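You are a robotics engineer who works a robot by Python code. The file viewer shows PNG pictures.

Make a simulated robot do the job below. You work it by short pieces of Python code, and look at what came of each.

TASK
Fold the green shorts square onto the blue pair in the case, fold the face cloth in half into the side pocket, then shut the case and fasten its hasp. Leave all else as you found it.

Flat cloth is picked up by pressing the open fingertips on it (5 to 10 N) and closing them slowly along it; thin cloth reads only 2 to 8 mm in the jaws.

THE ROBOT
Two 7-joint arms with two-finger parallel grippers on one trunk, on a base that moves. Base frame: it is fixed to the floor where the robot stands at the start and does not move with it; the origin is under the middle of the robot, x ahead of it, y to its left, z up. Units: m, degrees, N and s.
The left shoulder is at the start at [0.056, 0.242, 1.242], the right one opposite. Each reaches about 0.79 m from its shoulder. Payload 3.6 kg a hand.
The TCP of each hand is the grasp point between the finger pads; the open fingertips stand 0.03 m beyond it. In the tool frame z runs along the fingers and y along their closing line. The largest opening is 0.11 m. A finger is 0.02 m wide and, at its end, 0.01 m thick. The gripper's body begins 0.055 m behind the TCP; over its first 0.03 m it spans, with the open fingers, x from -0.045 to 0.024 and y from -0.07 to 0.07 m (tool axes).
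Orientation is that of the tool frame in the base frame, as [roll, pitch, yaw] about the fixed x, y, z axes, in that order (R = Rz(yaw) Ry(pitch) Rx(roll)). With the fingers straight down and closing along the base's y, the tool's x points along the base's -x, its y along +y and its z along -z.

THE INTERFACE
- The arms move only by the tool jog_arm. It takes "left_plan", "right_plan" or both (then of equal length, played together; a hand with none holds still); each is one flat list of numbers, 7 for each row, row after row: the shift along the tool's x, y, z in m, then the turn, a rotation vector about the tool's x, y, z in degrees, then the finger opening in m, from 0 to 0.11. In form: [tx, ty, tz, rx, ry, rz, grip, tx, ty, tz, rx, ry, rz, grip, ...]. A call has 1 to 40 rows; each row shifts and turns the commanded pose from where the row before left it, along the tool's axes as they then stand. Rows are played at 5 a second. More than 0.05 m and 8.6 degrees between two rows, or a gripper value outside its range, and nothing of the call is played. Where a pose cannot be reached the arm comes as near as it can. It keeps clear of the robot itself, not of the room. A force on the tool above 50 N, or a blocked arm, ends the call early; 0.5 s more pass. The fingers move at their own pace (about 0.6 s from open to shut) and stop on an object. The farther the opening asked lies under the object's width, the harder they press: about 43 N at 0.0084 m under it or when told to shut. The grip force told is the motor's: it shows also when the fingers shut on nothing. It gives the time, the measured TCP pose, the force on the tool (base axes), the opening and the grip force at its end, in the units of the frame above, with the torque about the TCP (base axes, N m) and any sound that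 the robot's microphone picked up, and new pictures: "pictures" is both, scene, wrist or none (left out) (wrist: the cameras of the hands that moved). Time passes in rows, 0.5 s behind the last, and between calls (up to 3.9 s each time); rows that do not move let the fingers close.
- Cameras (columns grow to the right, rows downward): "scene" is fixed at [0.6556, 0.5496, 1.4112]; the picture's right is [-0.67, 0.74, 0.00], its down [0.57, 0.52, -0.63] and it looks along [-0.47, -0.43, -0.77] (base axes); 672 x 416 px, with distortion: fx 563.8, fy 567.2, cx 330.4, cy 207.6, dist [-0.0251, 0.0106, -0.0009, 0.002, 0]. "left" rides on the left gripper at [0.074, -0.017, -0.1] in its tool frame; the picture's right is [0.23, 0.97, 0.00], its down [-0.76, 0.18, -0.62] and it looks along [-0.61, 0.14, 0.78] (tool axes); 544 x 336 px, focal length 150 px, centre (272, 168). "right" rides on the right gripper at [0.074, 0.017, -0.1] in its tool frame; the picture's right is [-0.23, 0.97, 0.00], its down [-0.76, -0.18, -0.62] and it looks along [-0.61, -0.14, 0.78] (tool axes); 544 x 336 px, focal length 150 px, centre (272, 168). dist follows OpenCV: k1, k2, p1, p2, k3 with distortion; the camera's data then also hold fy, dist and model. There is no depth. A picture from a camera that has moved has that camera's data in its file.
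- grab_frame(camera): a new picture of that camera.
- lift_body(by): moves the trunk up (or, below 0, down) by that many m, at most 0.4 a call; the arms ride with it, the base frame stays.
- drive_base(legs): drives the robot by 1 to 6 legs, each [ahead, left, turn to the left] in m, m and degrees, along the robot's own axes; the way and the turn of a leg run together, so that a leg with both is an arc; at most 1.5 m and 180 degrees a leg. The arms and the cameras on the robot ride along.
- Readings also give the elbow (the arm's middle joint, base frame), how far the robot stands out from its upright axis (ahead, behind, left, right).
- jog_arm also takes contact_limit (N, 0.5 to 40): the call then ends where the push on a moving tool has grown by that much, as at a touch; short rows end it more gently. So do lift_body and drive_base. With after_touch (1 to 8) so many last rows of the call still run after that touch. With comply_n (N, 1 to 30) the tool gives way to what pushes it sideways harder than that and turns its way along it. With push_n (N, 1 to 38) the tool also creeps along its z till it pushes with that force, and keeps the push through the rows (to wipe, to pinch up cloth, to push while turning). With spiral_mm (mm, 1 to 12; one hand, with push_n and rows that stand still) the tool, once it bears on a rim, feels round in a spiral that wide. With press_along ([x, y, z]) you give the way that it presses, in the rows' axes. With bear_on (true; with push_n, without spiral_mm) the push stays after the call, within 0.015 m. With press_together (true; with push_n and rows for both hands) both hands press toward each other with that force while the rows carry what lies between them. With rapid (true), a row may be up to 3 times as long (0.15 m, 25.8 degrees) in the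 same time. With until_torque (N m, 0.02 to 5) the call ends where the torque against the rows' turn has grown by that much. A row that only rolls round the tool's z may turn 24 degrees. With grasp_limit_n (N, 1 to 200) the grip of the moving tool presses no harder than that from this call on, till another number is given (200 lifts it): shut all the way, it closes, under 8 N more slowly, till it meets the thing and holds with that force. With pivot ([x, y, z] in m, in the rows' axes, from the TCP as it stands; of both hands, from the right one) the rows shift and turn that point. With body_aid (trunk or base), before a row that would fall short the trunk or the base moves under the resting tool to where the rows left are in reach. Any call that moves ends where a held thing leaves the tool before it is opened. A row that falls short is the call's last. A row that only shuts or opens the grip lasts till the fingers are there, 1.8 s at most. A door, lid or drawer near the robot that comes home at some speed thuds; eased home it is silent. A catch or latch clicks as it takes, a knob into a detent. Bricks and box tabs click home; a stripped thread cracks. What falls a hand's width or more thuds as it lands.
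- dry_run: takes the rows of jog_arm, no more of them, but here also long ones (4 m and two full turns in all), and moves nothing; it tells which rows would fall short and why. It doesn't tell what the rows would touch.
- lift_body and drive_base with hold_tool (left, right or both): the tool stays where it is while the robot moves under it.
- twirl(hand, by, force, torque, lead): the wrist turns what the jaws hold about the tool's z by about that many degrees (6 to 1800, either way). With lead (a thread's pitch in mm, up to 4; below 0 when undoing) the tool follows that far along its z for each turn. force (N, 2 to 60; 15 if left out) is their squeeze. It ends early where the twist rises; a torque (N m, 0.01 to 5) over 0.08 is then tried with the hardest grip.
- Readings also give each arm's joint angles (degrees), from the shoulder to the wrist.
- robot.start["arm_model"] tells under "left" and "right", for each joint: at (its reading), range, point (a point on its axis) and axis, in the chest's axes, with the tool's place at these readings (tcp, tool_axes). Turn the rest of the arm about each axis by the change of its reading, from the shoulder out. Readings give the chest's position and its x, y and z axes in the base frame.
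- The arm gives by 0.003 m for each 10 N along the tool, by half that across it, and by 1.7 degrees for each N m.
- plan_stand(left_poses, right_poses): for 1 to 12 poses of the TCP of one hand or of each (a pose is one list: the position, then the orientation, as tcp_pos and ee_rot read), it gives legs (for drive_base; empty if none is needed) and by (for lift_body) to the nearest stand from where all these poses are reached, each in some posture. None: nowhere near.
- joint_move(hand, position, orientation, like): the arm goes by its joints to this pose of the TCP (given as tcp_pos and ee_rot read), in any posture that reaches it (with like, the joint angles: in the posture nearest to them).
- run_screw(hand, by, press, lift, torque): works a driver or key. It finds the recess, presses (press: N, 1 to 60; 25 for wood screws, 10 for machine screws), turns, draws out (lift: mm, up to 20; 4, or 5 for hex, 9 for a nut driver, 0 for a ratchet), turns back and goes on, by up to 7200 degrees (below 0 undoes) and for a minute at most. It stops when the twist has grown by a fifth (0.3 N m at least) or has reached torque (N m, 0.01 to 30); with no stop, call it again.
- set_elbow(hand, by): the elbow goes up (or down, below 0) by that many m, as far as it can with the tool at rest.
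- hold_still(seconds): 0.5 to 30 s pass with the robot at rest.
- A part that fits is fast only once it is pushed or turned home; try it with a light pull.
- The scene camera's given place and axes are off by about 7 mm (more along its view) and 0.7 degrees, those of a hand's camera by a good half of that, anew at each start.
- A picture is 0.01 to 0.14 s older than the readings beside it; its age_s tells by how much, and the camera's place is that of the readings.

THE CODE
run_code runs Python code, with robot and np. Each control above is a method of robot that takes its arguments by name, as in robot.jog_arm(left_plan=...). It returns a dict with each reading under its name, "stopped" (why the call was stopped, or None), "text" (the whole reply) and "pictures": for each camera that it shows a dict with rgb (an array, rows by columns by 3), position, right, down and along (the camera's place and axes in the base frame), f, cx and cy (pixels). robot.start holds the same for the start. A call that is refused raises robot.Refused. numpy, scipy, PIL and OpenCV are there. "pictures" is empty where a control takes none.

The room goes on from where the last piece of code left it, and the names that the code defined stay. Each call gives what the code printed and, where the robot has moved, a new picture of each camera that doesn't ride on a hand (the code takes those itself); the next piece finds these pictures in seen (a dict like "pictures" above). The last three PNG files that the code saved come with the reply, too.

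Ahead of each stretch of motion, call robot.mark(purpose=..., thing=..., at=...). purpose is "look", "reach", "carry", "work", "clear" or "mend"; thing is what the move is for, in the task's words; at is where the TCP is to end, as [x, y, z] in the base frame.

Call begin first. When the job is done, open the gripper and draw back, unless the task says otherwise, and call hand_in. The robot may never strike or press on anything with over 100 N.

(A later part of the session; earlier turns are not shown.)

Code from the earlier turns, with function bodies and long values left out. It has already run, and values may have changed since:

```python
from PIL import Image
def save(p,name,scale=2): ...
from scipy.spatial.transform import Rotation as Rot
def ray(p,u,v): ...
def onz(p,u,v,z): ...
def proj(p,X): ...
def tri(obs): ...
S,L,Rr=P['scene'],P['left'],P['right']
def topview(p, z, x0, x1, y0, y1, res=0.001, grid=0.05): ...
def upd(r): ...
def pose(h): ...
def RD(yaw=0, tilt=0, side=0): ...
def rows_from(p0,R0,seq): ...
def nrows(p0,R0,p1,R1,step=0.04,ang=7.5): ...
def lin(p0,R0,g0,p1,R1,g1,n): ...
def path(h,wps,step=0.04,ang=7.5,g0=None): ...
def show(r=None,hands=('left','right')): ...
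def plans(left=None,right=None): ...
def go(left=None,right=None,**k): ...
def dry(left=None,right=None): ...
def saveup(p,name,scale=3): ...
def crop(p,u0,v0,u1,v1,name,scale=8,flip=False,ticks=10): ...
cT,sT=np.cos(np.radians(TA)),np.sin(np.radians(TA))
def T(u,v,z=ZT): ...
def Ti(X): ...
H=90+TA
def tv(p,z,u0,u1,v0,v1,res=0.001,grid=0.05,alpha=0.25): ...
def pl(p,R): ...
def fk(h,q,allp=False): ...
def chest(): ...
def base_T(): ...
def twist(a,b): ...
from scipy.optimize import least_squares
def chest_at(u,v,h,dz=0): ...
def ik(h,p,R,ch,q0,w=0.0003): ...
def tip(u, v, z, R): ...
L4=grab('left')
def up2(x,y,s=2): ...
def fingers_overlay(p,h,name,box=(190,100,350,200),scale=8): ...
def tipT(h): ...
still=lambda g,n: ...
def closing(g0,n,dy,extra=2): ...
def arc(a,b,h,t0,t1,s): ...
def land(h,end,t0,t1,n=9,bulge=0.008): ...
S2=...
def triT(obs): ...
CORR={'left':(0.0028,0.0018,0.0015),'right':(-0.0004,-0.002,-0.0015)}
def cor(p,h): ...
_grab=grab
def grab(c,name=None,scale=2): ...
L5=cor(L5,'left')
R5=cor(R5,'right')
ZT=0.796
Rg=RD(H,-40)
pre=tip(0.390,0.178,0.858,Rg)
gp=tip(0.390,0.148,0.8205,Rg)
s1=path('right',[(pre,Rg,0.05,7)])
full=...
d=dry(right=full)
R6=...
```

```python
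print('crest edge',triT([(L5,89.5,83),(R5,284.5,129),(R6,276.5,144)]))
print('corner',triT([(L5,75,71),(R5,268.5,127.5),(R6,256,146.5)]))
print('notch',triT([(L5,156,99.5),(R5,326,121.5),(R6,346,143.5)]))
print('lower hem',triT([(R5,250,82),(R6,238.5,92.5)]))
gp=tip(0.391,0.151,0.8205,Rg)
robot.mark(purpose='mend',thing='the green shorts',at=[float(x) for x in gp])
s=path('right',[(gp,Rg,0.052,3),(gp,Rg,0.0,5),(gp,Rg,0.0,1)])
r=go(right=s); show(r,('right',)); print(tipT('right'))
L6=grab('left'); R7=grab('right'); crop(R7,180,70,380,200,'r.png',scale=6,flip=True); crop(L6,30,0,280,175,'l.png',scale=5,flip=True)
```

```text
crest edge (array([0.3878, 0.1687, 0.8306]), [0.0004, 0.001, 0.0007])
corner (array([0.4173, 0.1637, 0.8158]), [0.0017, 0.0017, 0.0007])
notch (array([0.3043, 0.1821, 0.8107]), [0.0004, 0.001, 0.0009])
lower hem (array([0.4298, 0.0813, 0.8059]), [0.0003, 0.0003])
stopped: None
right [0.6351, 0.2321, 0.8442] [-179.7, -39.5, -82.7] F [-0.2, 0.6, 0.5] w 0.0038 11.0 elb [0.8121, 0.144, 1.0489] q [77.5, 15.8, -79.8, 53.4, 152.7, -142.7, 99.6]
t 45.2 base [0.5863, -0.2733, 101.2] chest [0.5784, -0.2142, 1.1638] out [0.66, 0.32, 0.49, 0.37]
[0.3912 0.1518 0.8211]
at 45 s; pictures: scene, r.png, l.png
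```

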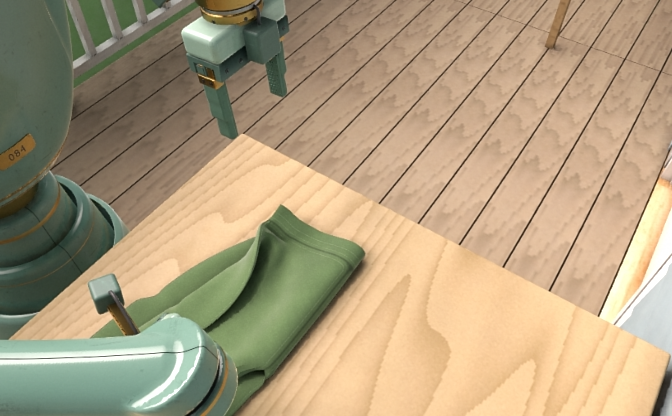

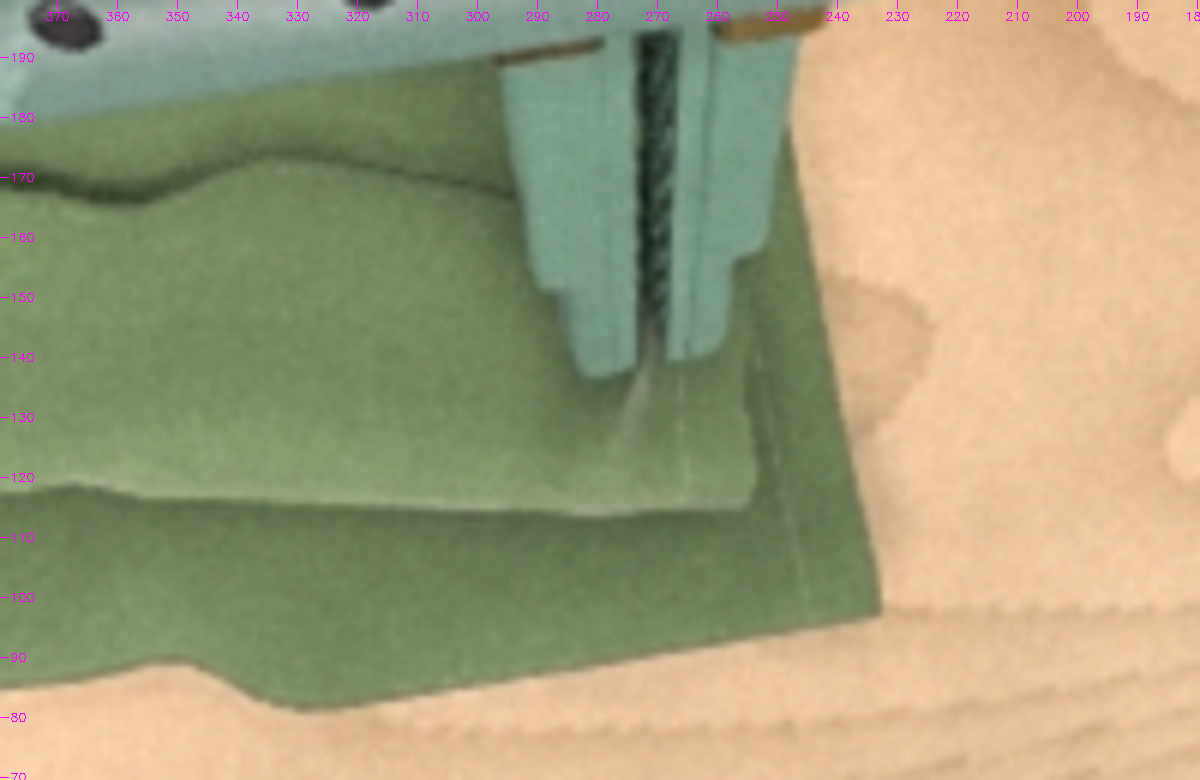

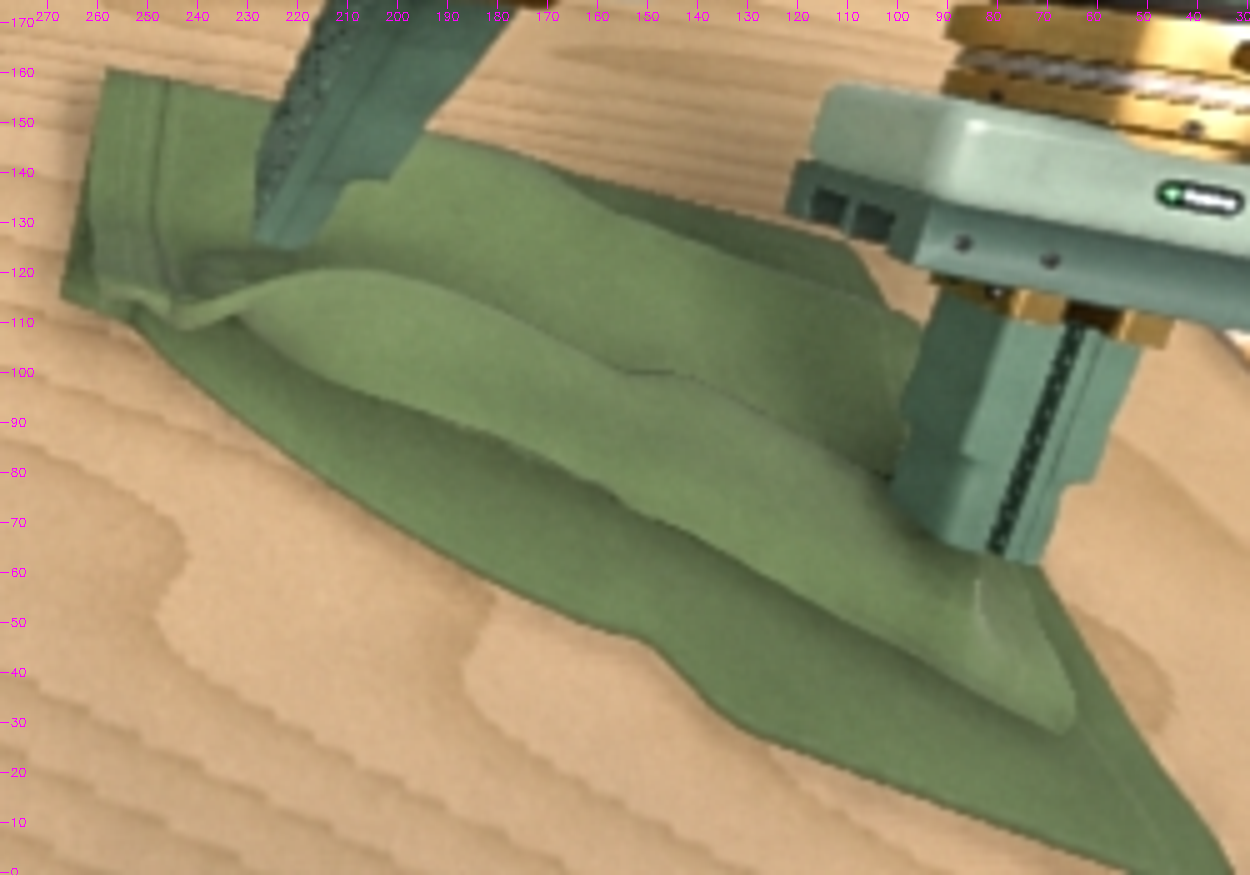

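```python
def curve(h,pts,tilts,n,g=0.0,yaw=None):
    from scipy.interpolate import PchipInterpolator as PC
    pts=np.array([tipT(h)]+list(pts)); s=np.concatenate([[0],np.cumsum(np.linalg.norm(np.diff(pts,axis=0),axis=1))]); s/=s[-1]
    f=PC(s,pts); ft=PC(s,tilts); out=[]
    for t in np.arange(1,n+1)/n:
        R=RD(H if yaw is None else yaw,float(ft(t))); out.append((tip(*f(t),R),R,g))
    return out
s=curve('right',[[0.392,0.175,ZT+0.10],[0.392,0.232,ZT+0.158]],[-39.5,-2,30],11)
d=dry(right=s)
robot.mark(purpose='mend',thing='the green shorts',at=[float(x) for x in s[-1][0]])
r=go(right=s); show(r,('right',)); print(tipT('right'))
L6=grab('left'); R7=grab('right'); saveup(R7,'r.png',2); crop(L6,0,0,280,230,'l.png',scale=4,flip=True)
S2=grab('scene'); crop(S2,40,190,400,416,'c.png',scale=4,ticks=20)
```

```text
every row is in reach
stopped: None
right [0.6305, 0.2779, 0.9792] [179.8, 29.9, -82.5] F [-0.2, -0.4, -0.4] w 0.0038 11.6 elb [0.9151, 0.1289, 1.0609] q [75.4, 34.6, -64.1, 114.8, 89.5, -123.4, 112.7]
t 47.9 base [0.5863, -0.2733, 101.2] chest [0.5786, -0.2143, 1.1642] out [0.56, 0.32, 0.49, 0.47]
[0.3926 0.2318 0.9532]
at 49 s; pictures: scene, r.png, l.png, c.png
```

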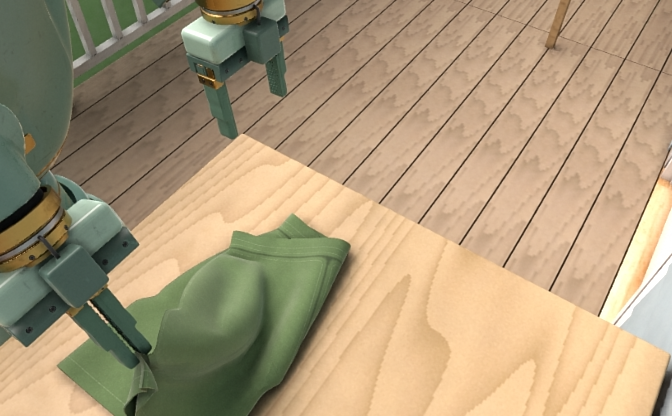

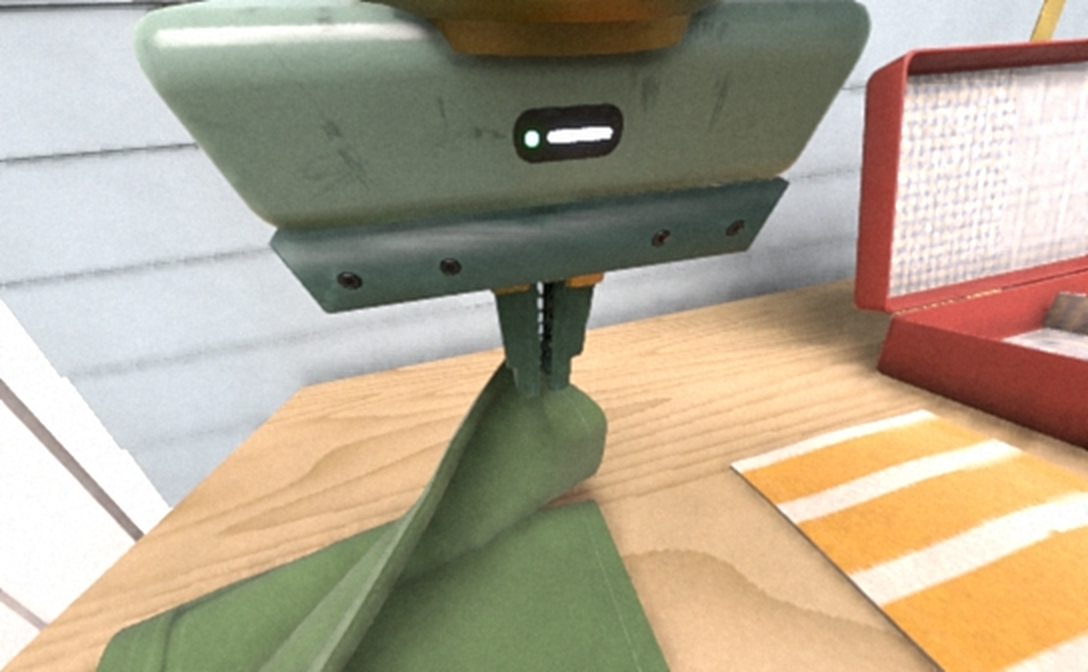

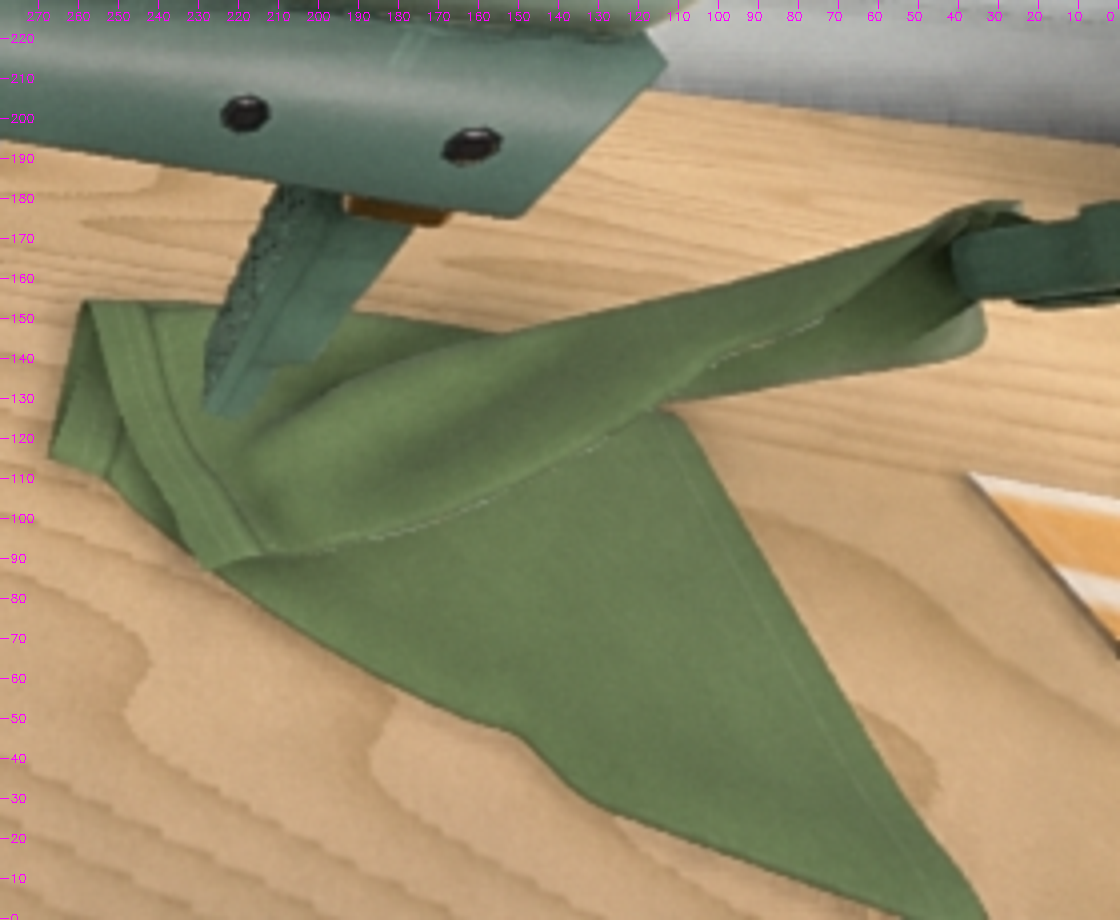

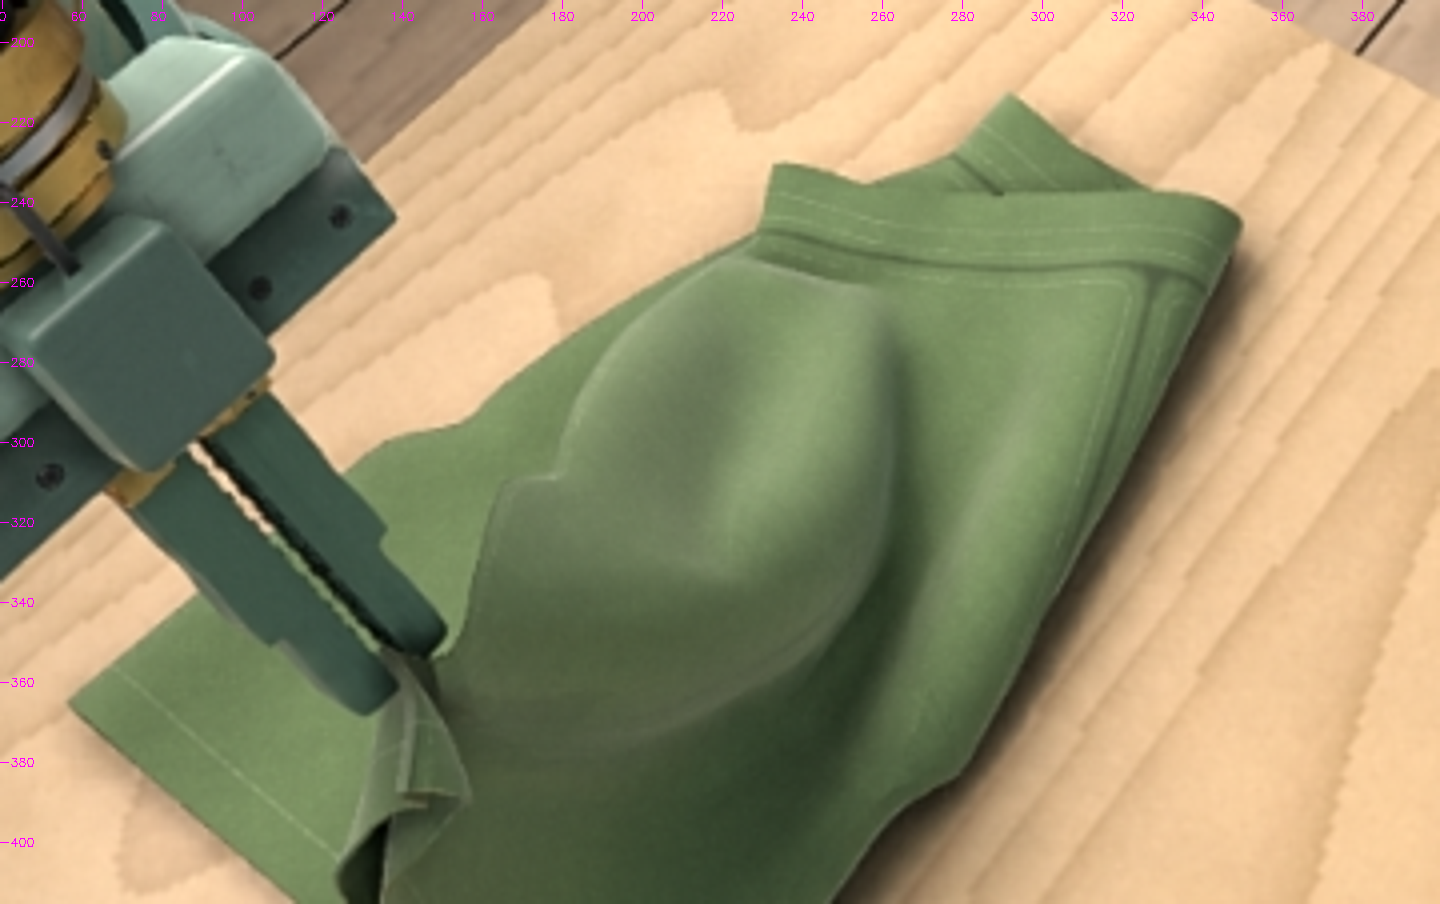

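```python
print('waist corner',triT([(L6,226,87.5),(S2,232.5,230)]))
s=curve('right',[[0.378,0.19,ZT+0.118],[0.372,0.148,ZT+0.068]],[30,42,54],7)
d=dry(right=s)
robot.mark(purpose='mend',thing='the green shorts',at=[float(x) for x in s[-1][0]])
r=go(right=s); show(r,('right',)); print(tipT('right'))
L6=grab('left'); R7=grab('right'); saveup(R7,'r.png',2); crop(L6,0,0,280,230,'l.png',scale=4,flip=True)
S2=grab('scene'); crop(S2,40,190,400,416,'c.png',scale=4,ticks=20)
```

```text
waist corner (array([0.1697, 0.1275, 0.8325]), [0.0055, 0.0055])
every row is in reach
stopped: None
right [0.6222, 0.1824, 0.8811] [-179.7, 54.2, -82.0] F [-0.3, -0.5, 0.3] w 0.0038 11.3 elb [0.928, 0.0729, 0.9732] q [55.1, 35.4, -84.4, 132.1, 36.6, -122.7, 129.1]
t 50.6 base [0.5863, -0.2733, 101.2] chest [0.5785, -0.2144, 1.1642] out [0.5, 0.32, 0.49, 0.46]
[0.3718 0.1476 0.8636]
at 51 s; pictures: scene, r.png, l.png, c.png
```

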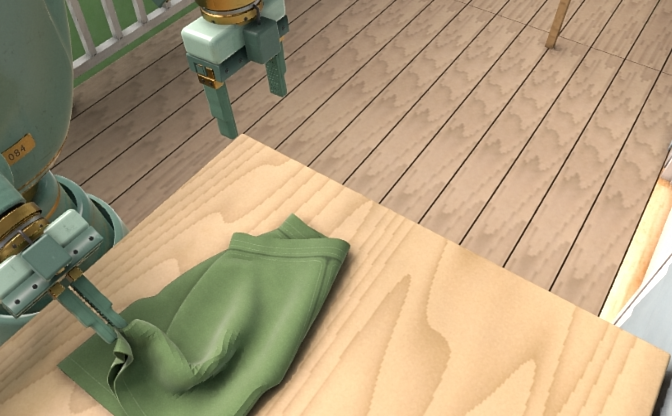

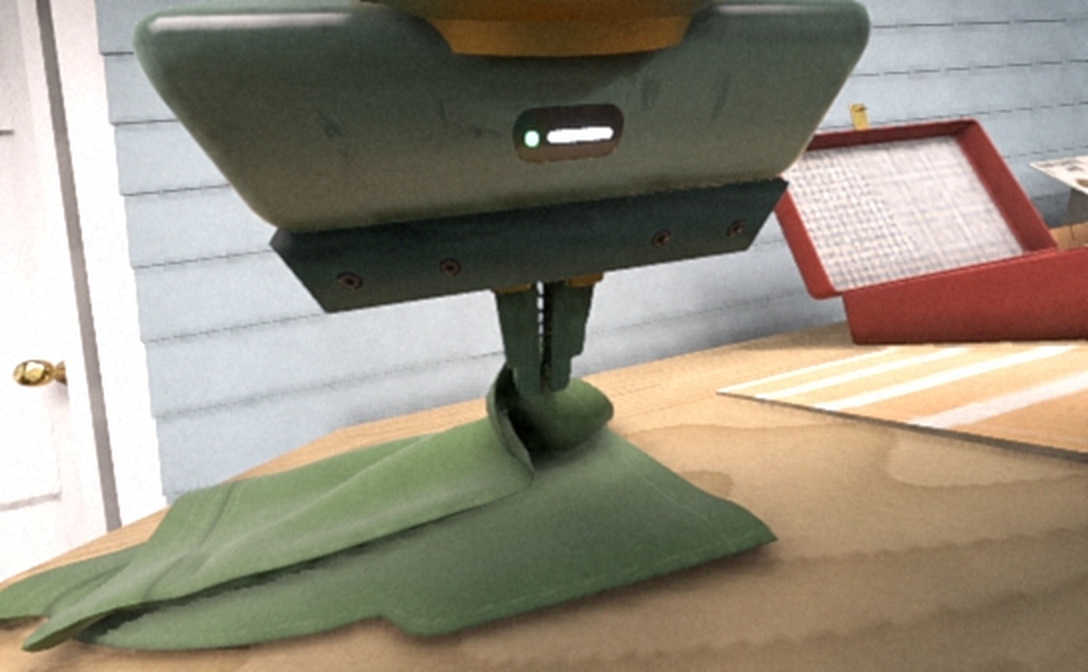

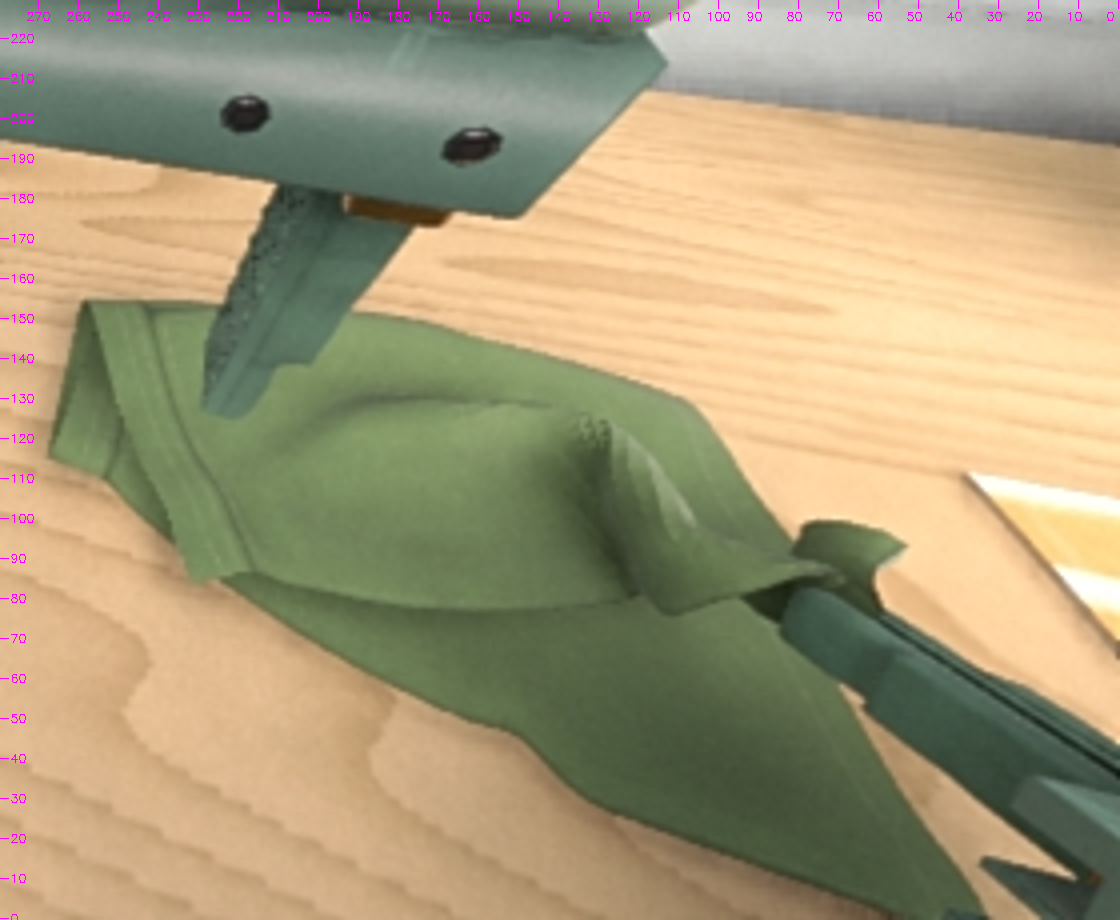

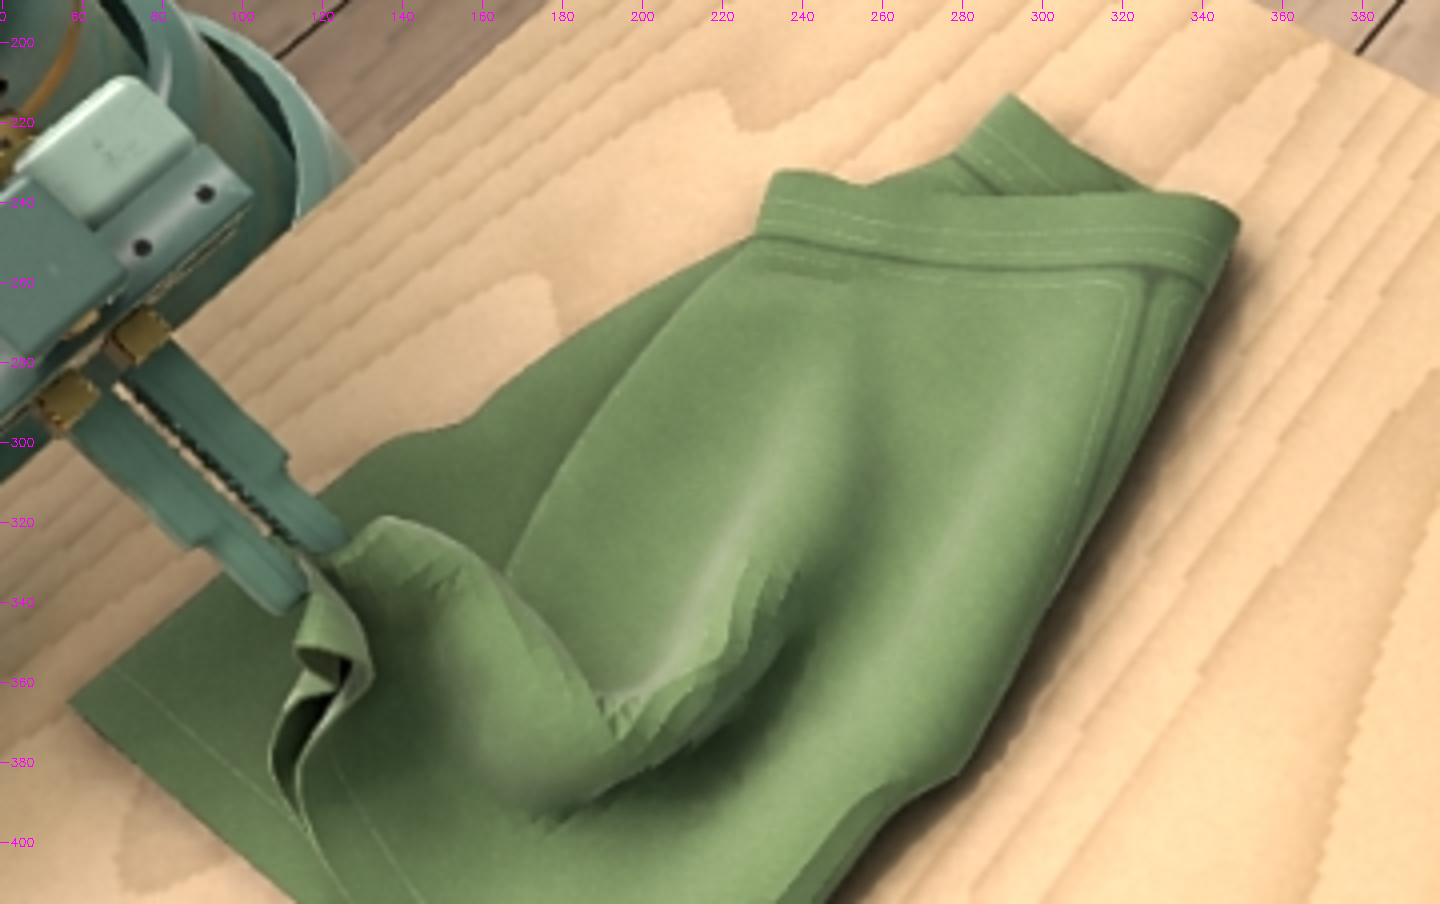

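```python
lw=triT([(L6,267,115),(R5,445.5,91.5)]); print(lw)
pts=[((0.4298,0.0813,0.803),(56.5,365)),((0.3004,0.1055,0.798),(155,295)),((0.4173,0.1637,0.8158),(113.5,394)),((0.3878,0.1687,0.8306),(130,369)),((0.3043,0.182,0.811),(198,327)),
     (tuple(Ti(onz(L6,267,115,0.805))),(292,212.5)),(tuple(Ti(onz(L5,*up2(366,655),ZT))),(243,133.5)),(tuple(Ti(onz(cor(L4,'left'),*up2(496,318),ZT))),(669,355))]
def scam(x,p=S):
    q=dict(p); Rx=Rot.from_rotvec(x[3:]); q['position']=np.array(p['position'])+x[:3]
    for k in ('right','down','along'): q[k]=Rx.apply(p[k])
    return q
def f(x):
    q=scam(x); return np.concatenate([np.concatenate([(proj(q,T(*X))[0]-uv)/2.0 for X,uv in pts]),x[:3]/0.01,x[3:]/0.012])
sol=least_squares(f,np.zeros(6)); SX=sol.x; print(SX,(f(SX)[:-6]*2).round(1))
S2c=scam(SX,S2)
print('upper waist corner',triT([(L6,231,84.5),(S2c,233,232.5),(R7,*up2(24,648))]))
print('band seam at edge',triT([(L6,217,86.5),(S2c,228,248.5)]))
print('band crossing',triT([(L6,236.5,97),(S2c,255,236)]))
print('band far',triT([(L6,258,154),(S2c,349,243)]))
crop(L6,170,60,280,165,'l.png',scale=9,flip=True); crop(R7,420,0,544,110,'r.png',scale=9,flip=True)
Image.fromarray(np.hstack([tv(p,0.812,0.05,0.5,0.0,0.35,0.0007) for p in (L6,S2c)])).save('top.png')
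```

```text
(array([0.1007, 0.1667, 0.8135]), [0.005, 0.005])
[ 0.0117  0.0057 -0.0043  0.0011  0.0026  0.0164] [ 0.7  0.1  1.6  2.4 -2.9 -0.   0.8  0.7 -0.8  0.7  1.3  0.5  0.8 -3.1
 -1.1 -1.3]
upper waist corner (array([0.1747, 0.1258, 0.809 ]), [0.0035, 0.0031, 0.0038])
band seam at edge (array([0.1964, 0.134 , 0.8069]), [0.0013, 0.0013])
band crossing (array([0.1607, 0.1463, 0.8035]), [0.001, 0.001])
band far (array([0.1018, 0.2589, 0.8135]), [0.0005, 0.0005])
at 51 s; pictures: l.png, r.png, top.png
```

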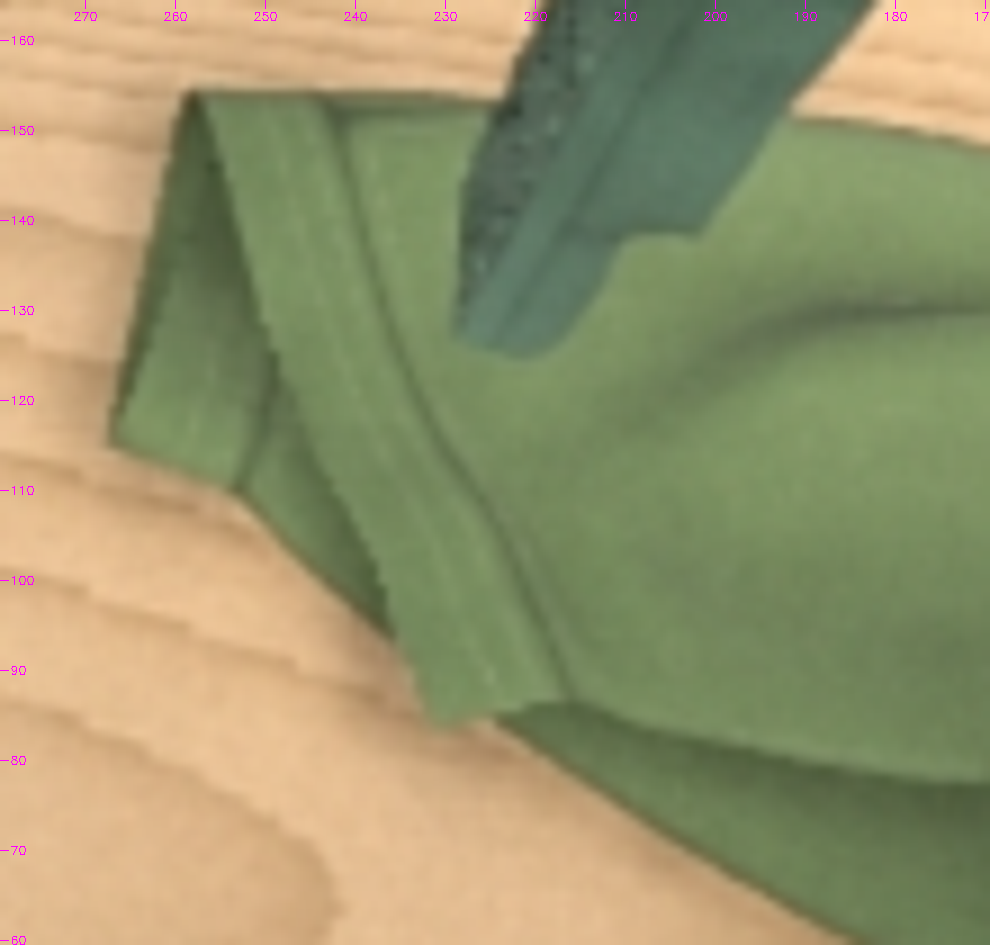

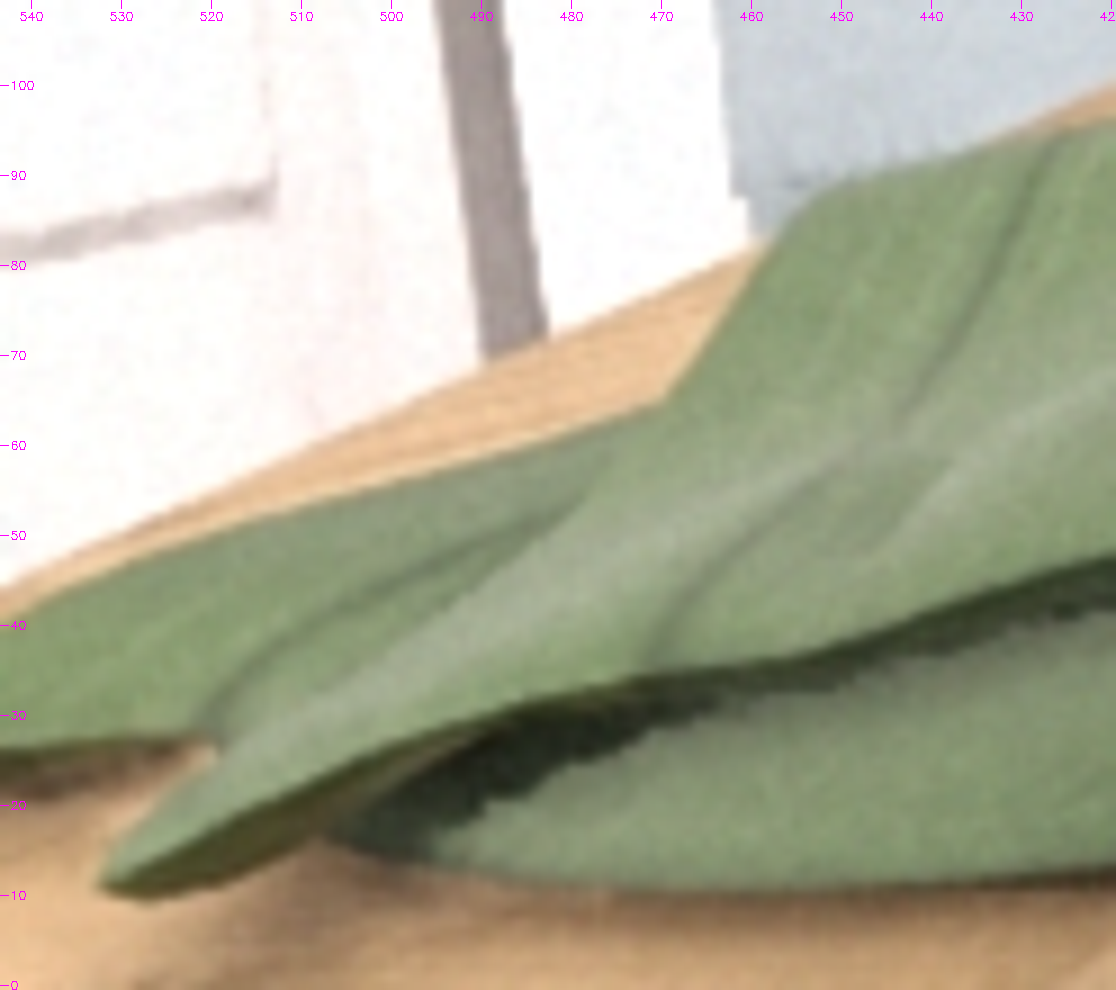

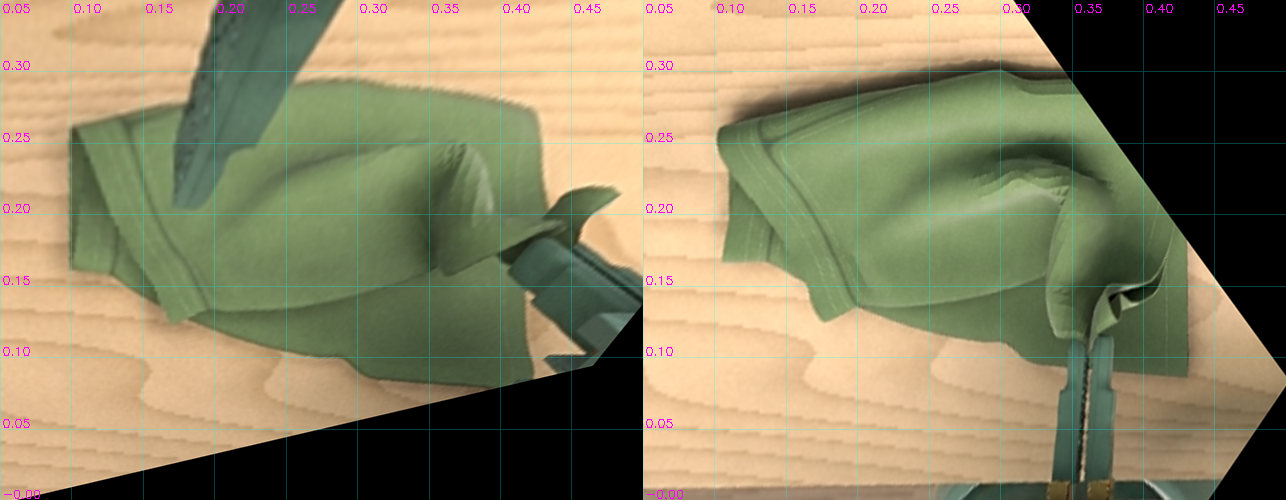

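```python
def curve3d(pA,ptsA,pB,polyB,zr=(0.79,0.95)):
    polyB=np.array(polyB,float); dense=np.concatenate([np.linspace(polyB[i],polyB[i+1],60) for i in range(len(polyB)-1)])
    out=[]
    for u,v in ptsA:
        zs=np.linspace(*zr,400); X=np.array([onz(pA,u,v,z) for z in zs]); uv=proj(pB,X)
        d=np.linalg.norm(uv[:,None]-dense[None],axis=2).min(1); i=d.argmin(); out.append(Ti(X[i])); print((u,v),Ti(X[i]),round(d[i],1))
    return out
eL=[(226,85),(217,86.5),(200,81.5),(180,78),(160,77.5),(140,78.5),(121,81)]
eR=[(532,11.5),(515,21),(500,28),(485,32.5),(470,34.5),(455,37),(435,43),(420,48)]+[up2(*q) for q in [(300,552),(400,522),(470,503),(525,487)]]
curve3d(L6,eL,R7,eR)
eS=[(233,233),(228,249),(217,258),(200,277),(185,298),(175,314),(166,333)]
curve3d(L6,eL,S2c,eS)
print('lower edge'); curve3d(L6,[(210,76),(190,63.5),(170,53),(150,47)],R7,[(507,16),(490,12),(460,10.5),(430,11)]+[up2(*q) for q in [(300,628),(385,616)]])
```

```text
(226, 85) [0.1794 0.1278 0.8096] 0.2
(217, 86.5) [0.1937 0.1329 0.8125] 0.2
(200, 81.5) [0.2221 0.1323 0.8109] 0.2
(180, 78) [0.2531 0.1339 0.8133] 0.2
(160, 77.5) [0.2858 0.1411 0.8129] 0.2
(140, 78.5) [0.322  0.1522 0.8088] 0.1
(121, 81) [0.357  0.1648 0.8072] 3.8
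(226, 85) [0.1782 0.1263 0.8145] 0.1
(217, 86.5) [0.194  0.1333 0.8113] 0.1
(200, 81.5) [0.223  0.1331 0.8084] 0.2
(180, 78) [0.2555 0.1355 0.8084] 0.1
(160, 77.5) [0.288  0.1424 0.8092] 0.0
(140, 78.5) [0.3232 0.1528 0.8072] 0.1
(121, 81) [0.3405 0.1562 0.8265] 10.2
lower edge
(210, 76) [0.2055 0.1203 0.8096] 0.1
(190, 63.5) [0.2368 0.1106 0.8068] 0.2
(170, 53) [0.2653 0.1037 0.8064] 0.2
(150, 47) [0.2946 0.1034 0.8044] 0.2
at 51 s; pictures: none, as the robot has not moved
```

```python
Rl=RD(H-28,0)
p1=tip(0.174,0.122,0.822,Rl)
s=path('left',[(tip(0.165,0.122,0.87,Rl),Rl,0.0,4),(p1,Rl,0.0,3)])
d=dry(left=s)
robot.mark(purpose='mend',thing='the green shorts',at=[float(x) for x in p1])
r=go(left=s); show(r,('left',)); print(tipT('left'))
L7=grab('left'); R7=grab('right'); crop(L7,190,70,350,200,'l.png',scale=8,flip=True); crop(R7,400,0,544,130,'r.png',scale=7,flip=True)
print('corner',triT([(L6,231,84.5),(S2c,233,232.5)]))
Image.fromarray(np.hstack([tv(p,0.808,0.05,0.3,0.05,0.25,0.0004,grid=0.02) for p in (L6,L7)])).save('top.png')
```

```text
every row is in reach
stopped: None
left [0.4258, 0.1548, 0.8511] [180.0, -0.5, -110.5] F [-0.2, 0.0, 0.0] w 0.0 33.5 elb [0.1861, -0.0049, 1.0229] q [70.9, 24.3, -76.1, 101.7, 105.2, -119.0, 81.4]
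t 52.4 base [0.5863, -0.2733, 101.2] chest [0.5783, -0.2141, 1.1631] out [0.51, 0.32, 0.41, 0.46]
[0.1733 0.1217 0.8211]
corner (array([0.1731, 0.1238, 0.8088]), [0.0025, 0.0025])
at 52 s; pictures: scene, l.png, r.png, top.png
```

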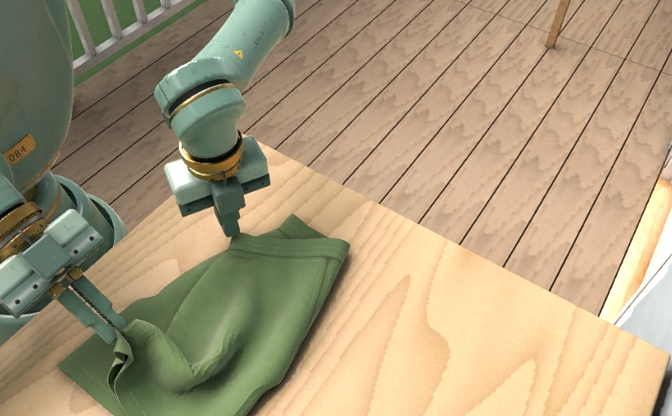

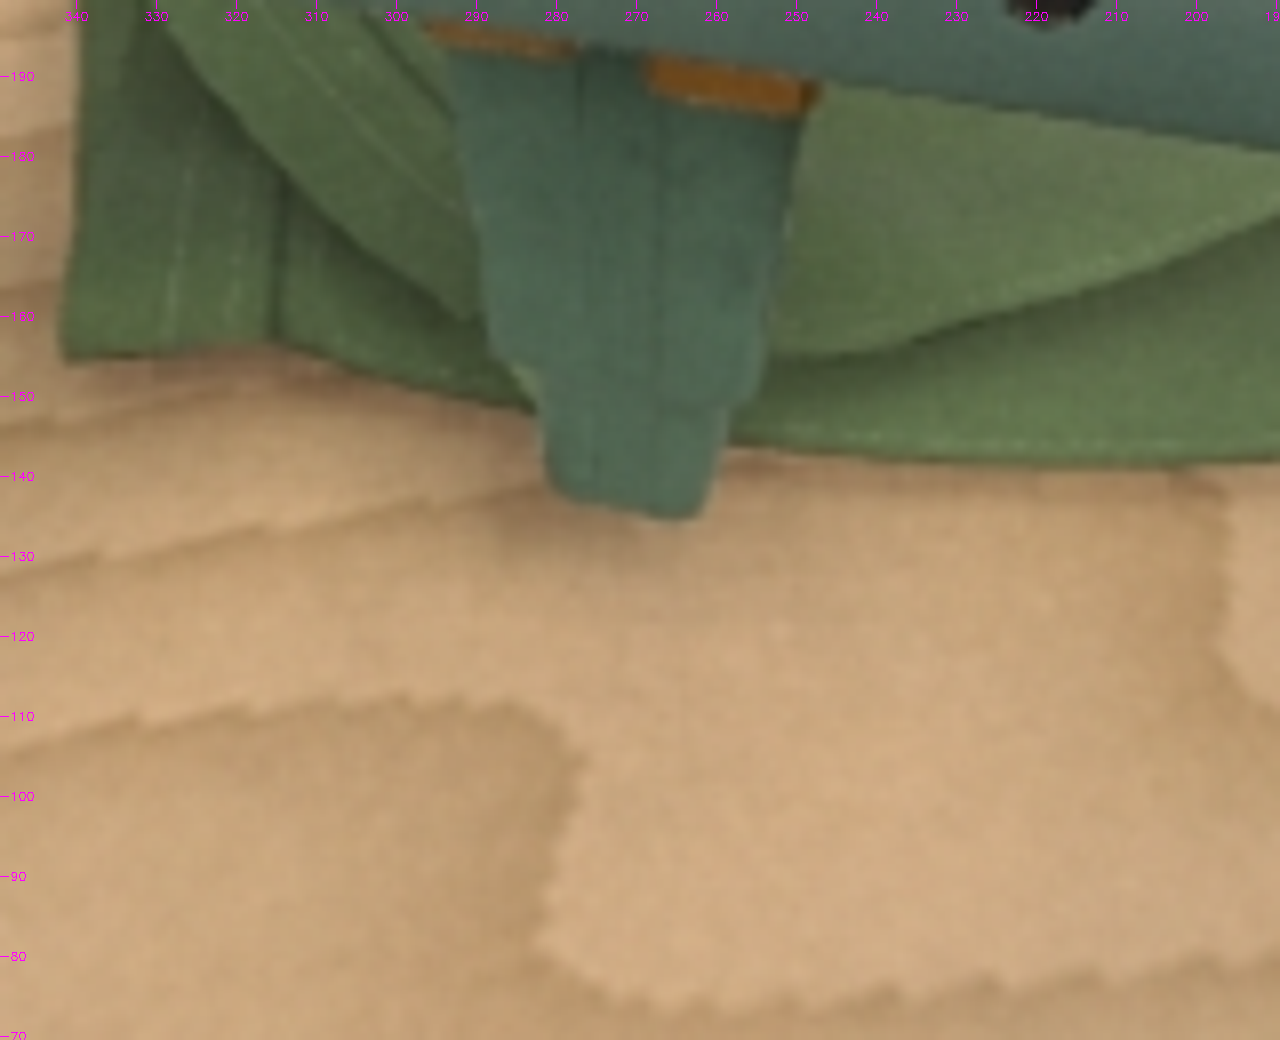

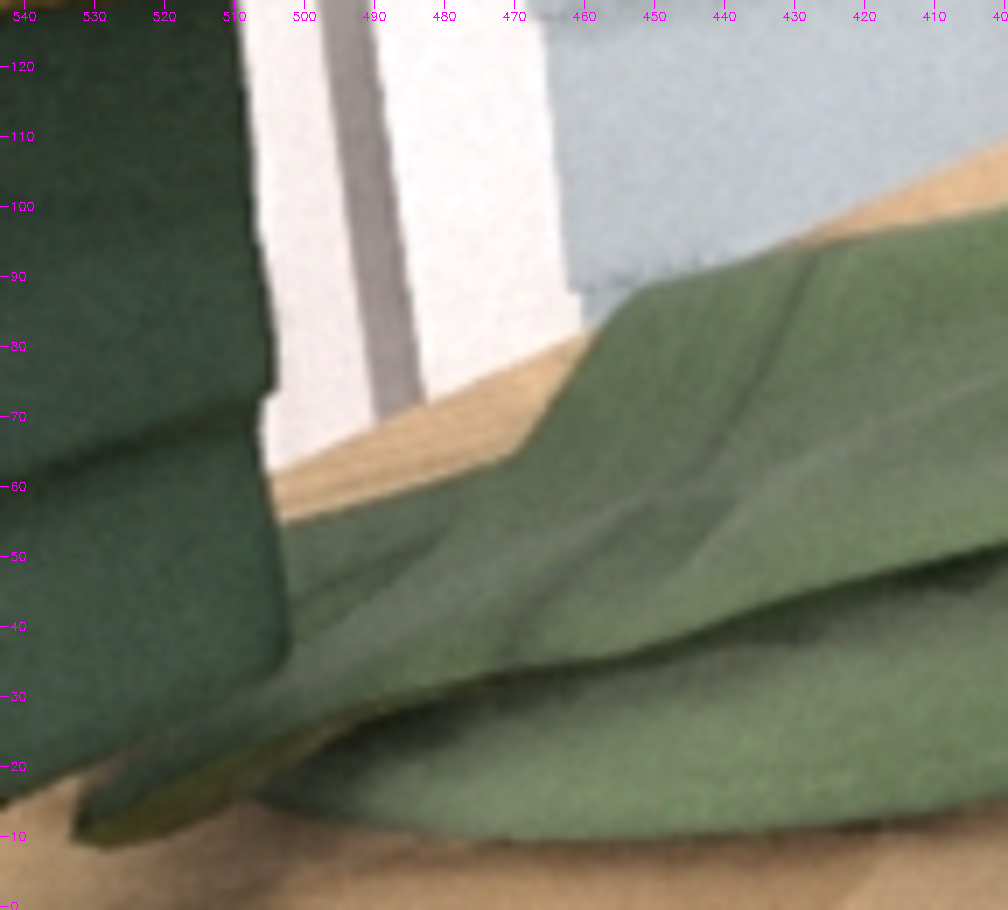

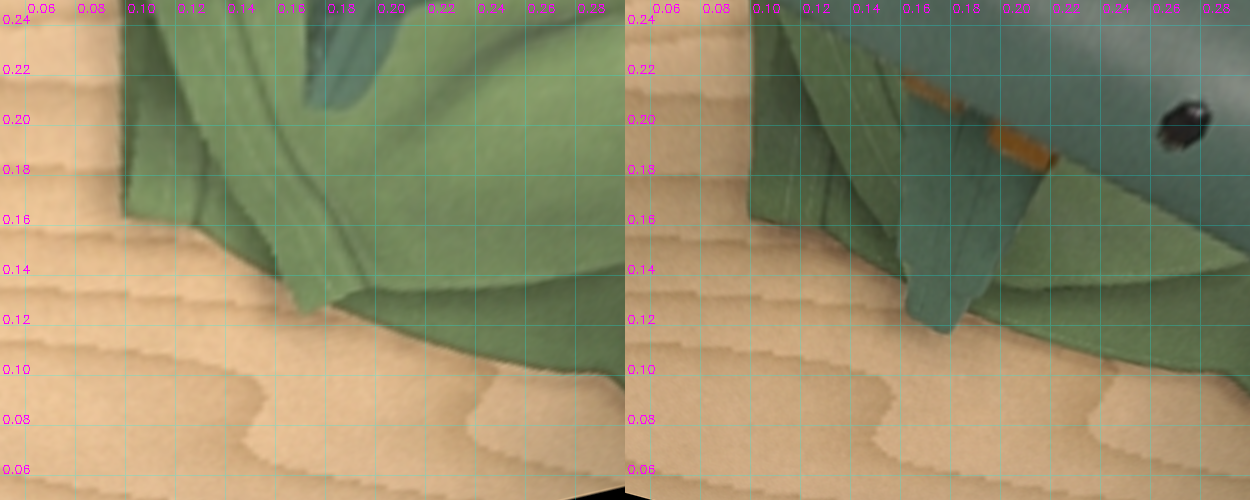

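```python
def trow(h,dT,g,n=1,R=None):
    R=pose(h)[1] if R is None else R
    d=np.array([cT*dT[0]-sT*dT[1],sT*dT[0]+cT*dT[1],dT[2]])/n
    return ([float(x) for x in R.inv().apply(d)]+[0,0,0,g])*n
robot.mark(purpose='mend',thing='the green shorts',at=[float(x) for x in tip(0.145,0.135,0.80,Rl)])
plan=trow('left',[-0.0015,-0.0005,-0.008],0.0)+still(0.0,6)+trow('left',[-0.027,0.0135,0],0.0,4)
r=upd(robot.jog_arm(left_plan=plan,push_n=3)); show(r,('left',)); print(tipT('left'))
L7=grab('left'); R7=grab('right'); crop(L7,190,70,350,200,'l.png',scale=6,flip=True); crop(R7,400,0,544,130,'r.png',scale=6,flip=True)
S2=grab('scene'); crop(S2,40,190,400,416,'c.png',scale=4,ticks=20)
```

```text
stopped: None
left [0.3968, 0.1636, 0.8336] [-179.9, -0.2, -110.5] F [1.3, 0.1, 2.8] w 0.0 33.3 elb [0.1729, -0.019, 1.0151] q [68.2, 27.4, -74.2, 99.4, 101.5, -116.0, 74.1]
t 55.1 base [0.5863, -0.2733, 101.2] chest [0.5786, -0.2145, 1.1632] out [0.52, 0.32, 0.43, 0.46]
[0.1459 0.1344 0.8036]
at 55 s; pictures: scene, l.png, r.png, c.png
```

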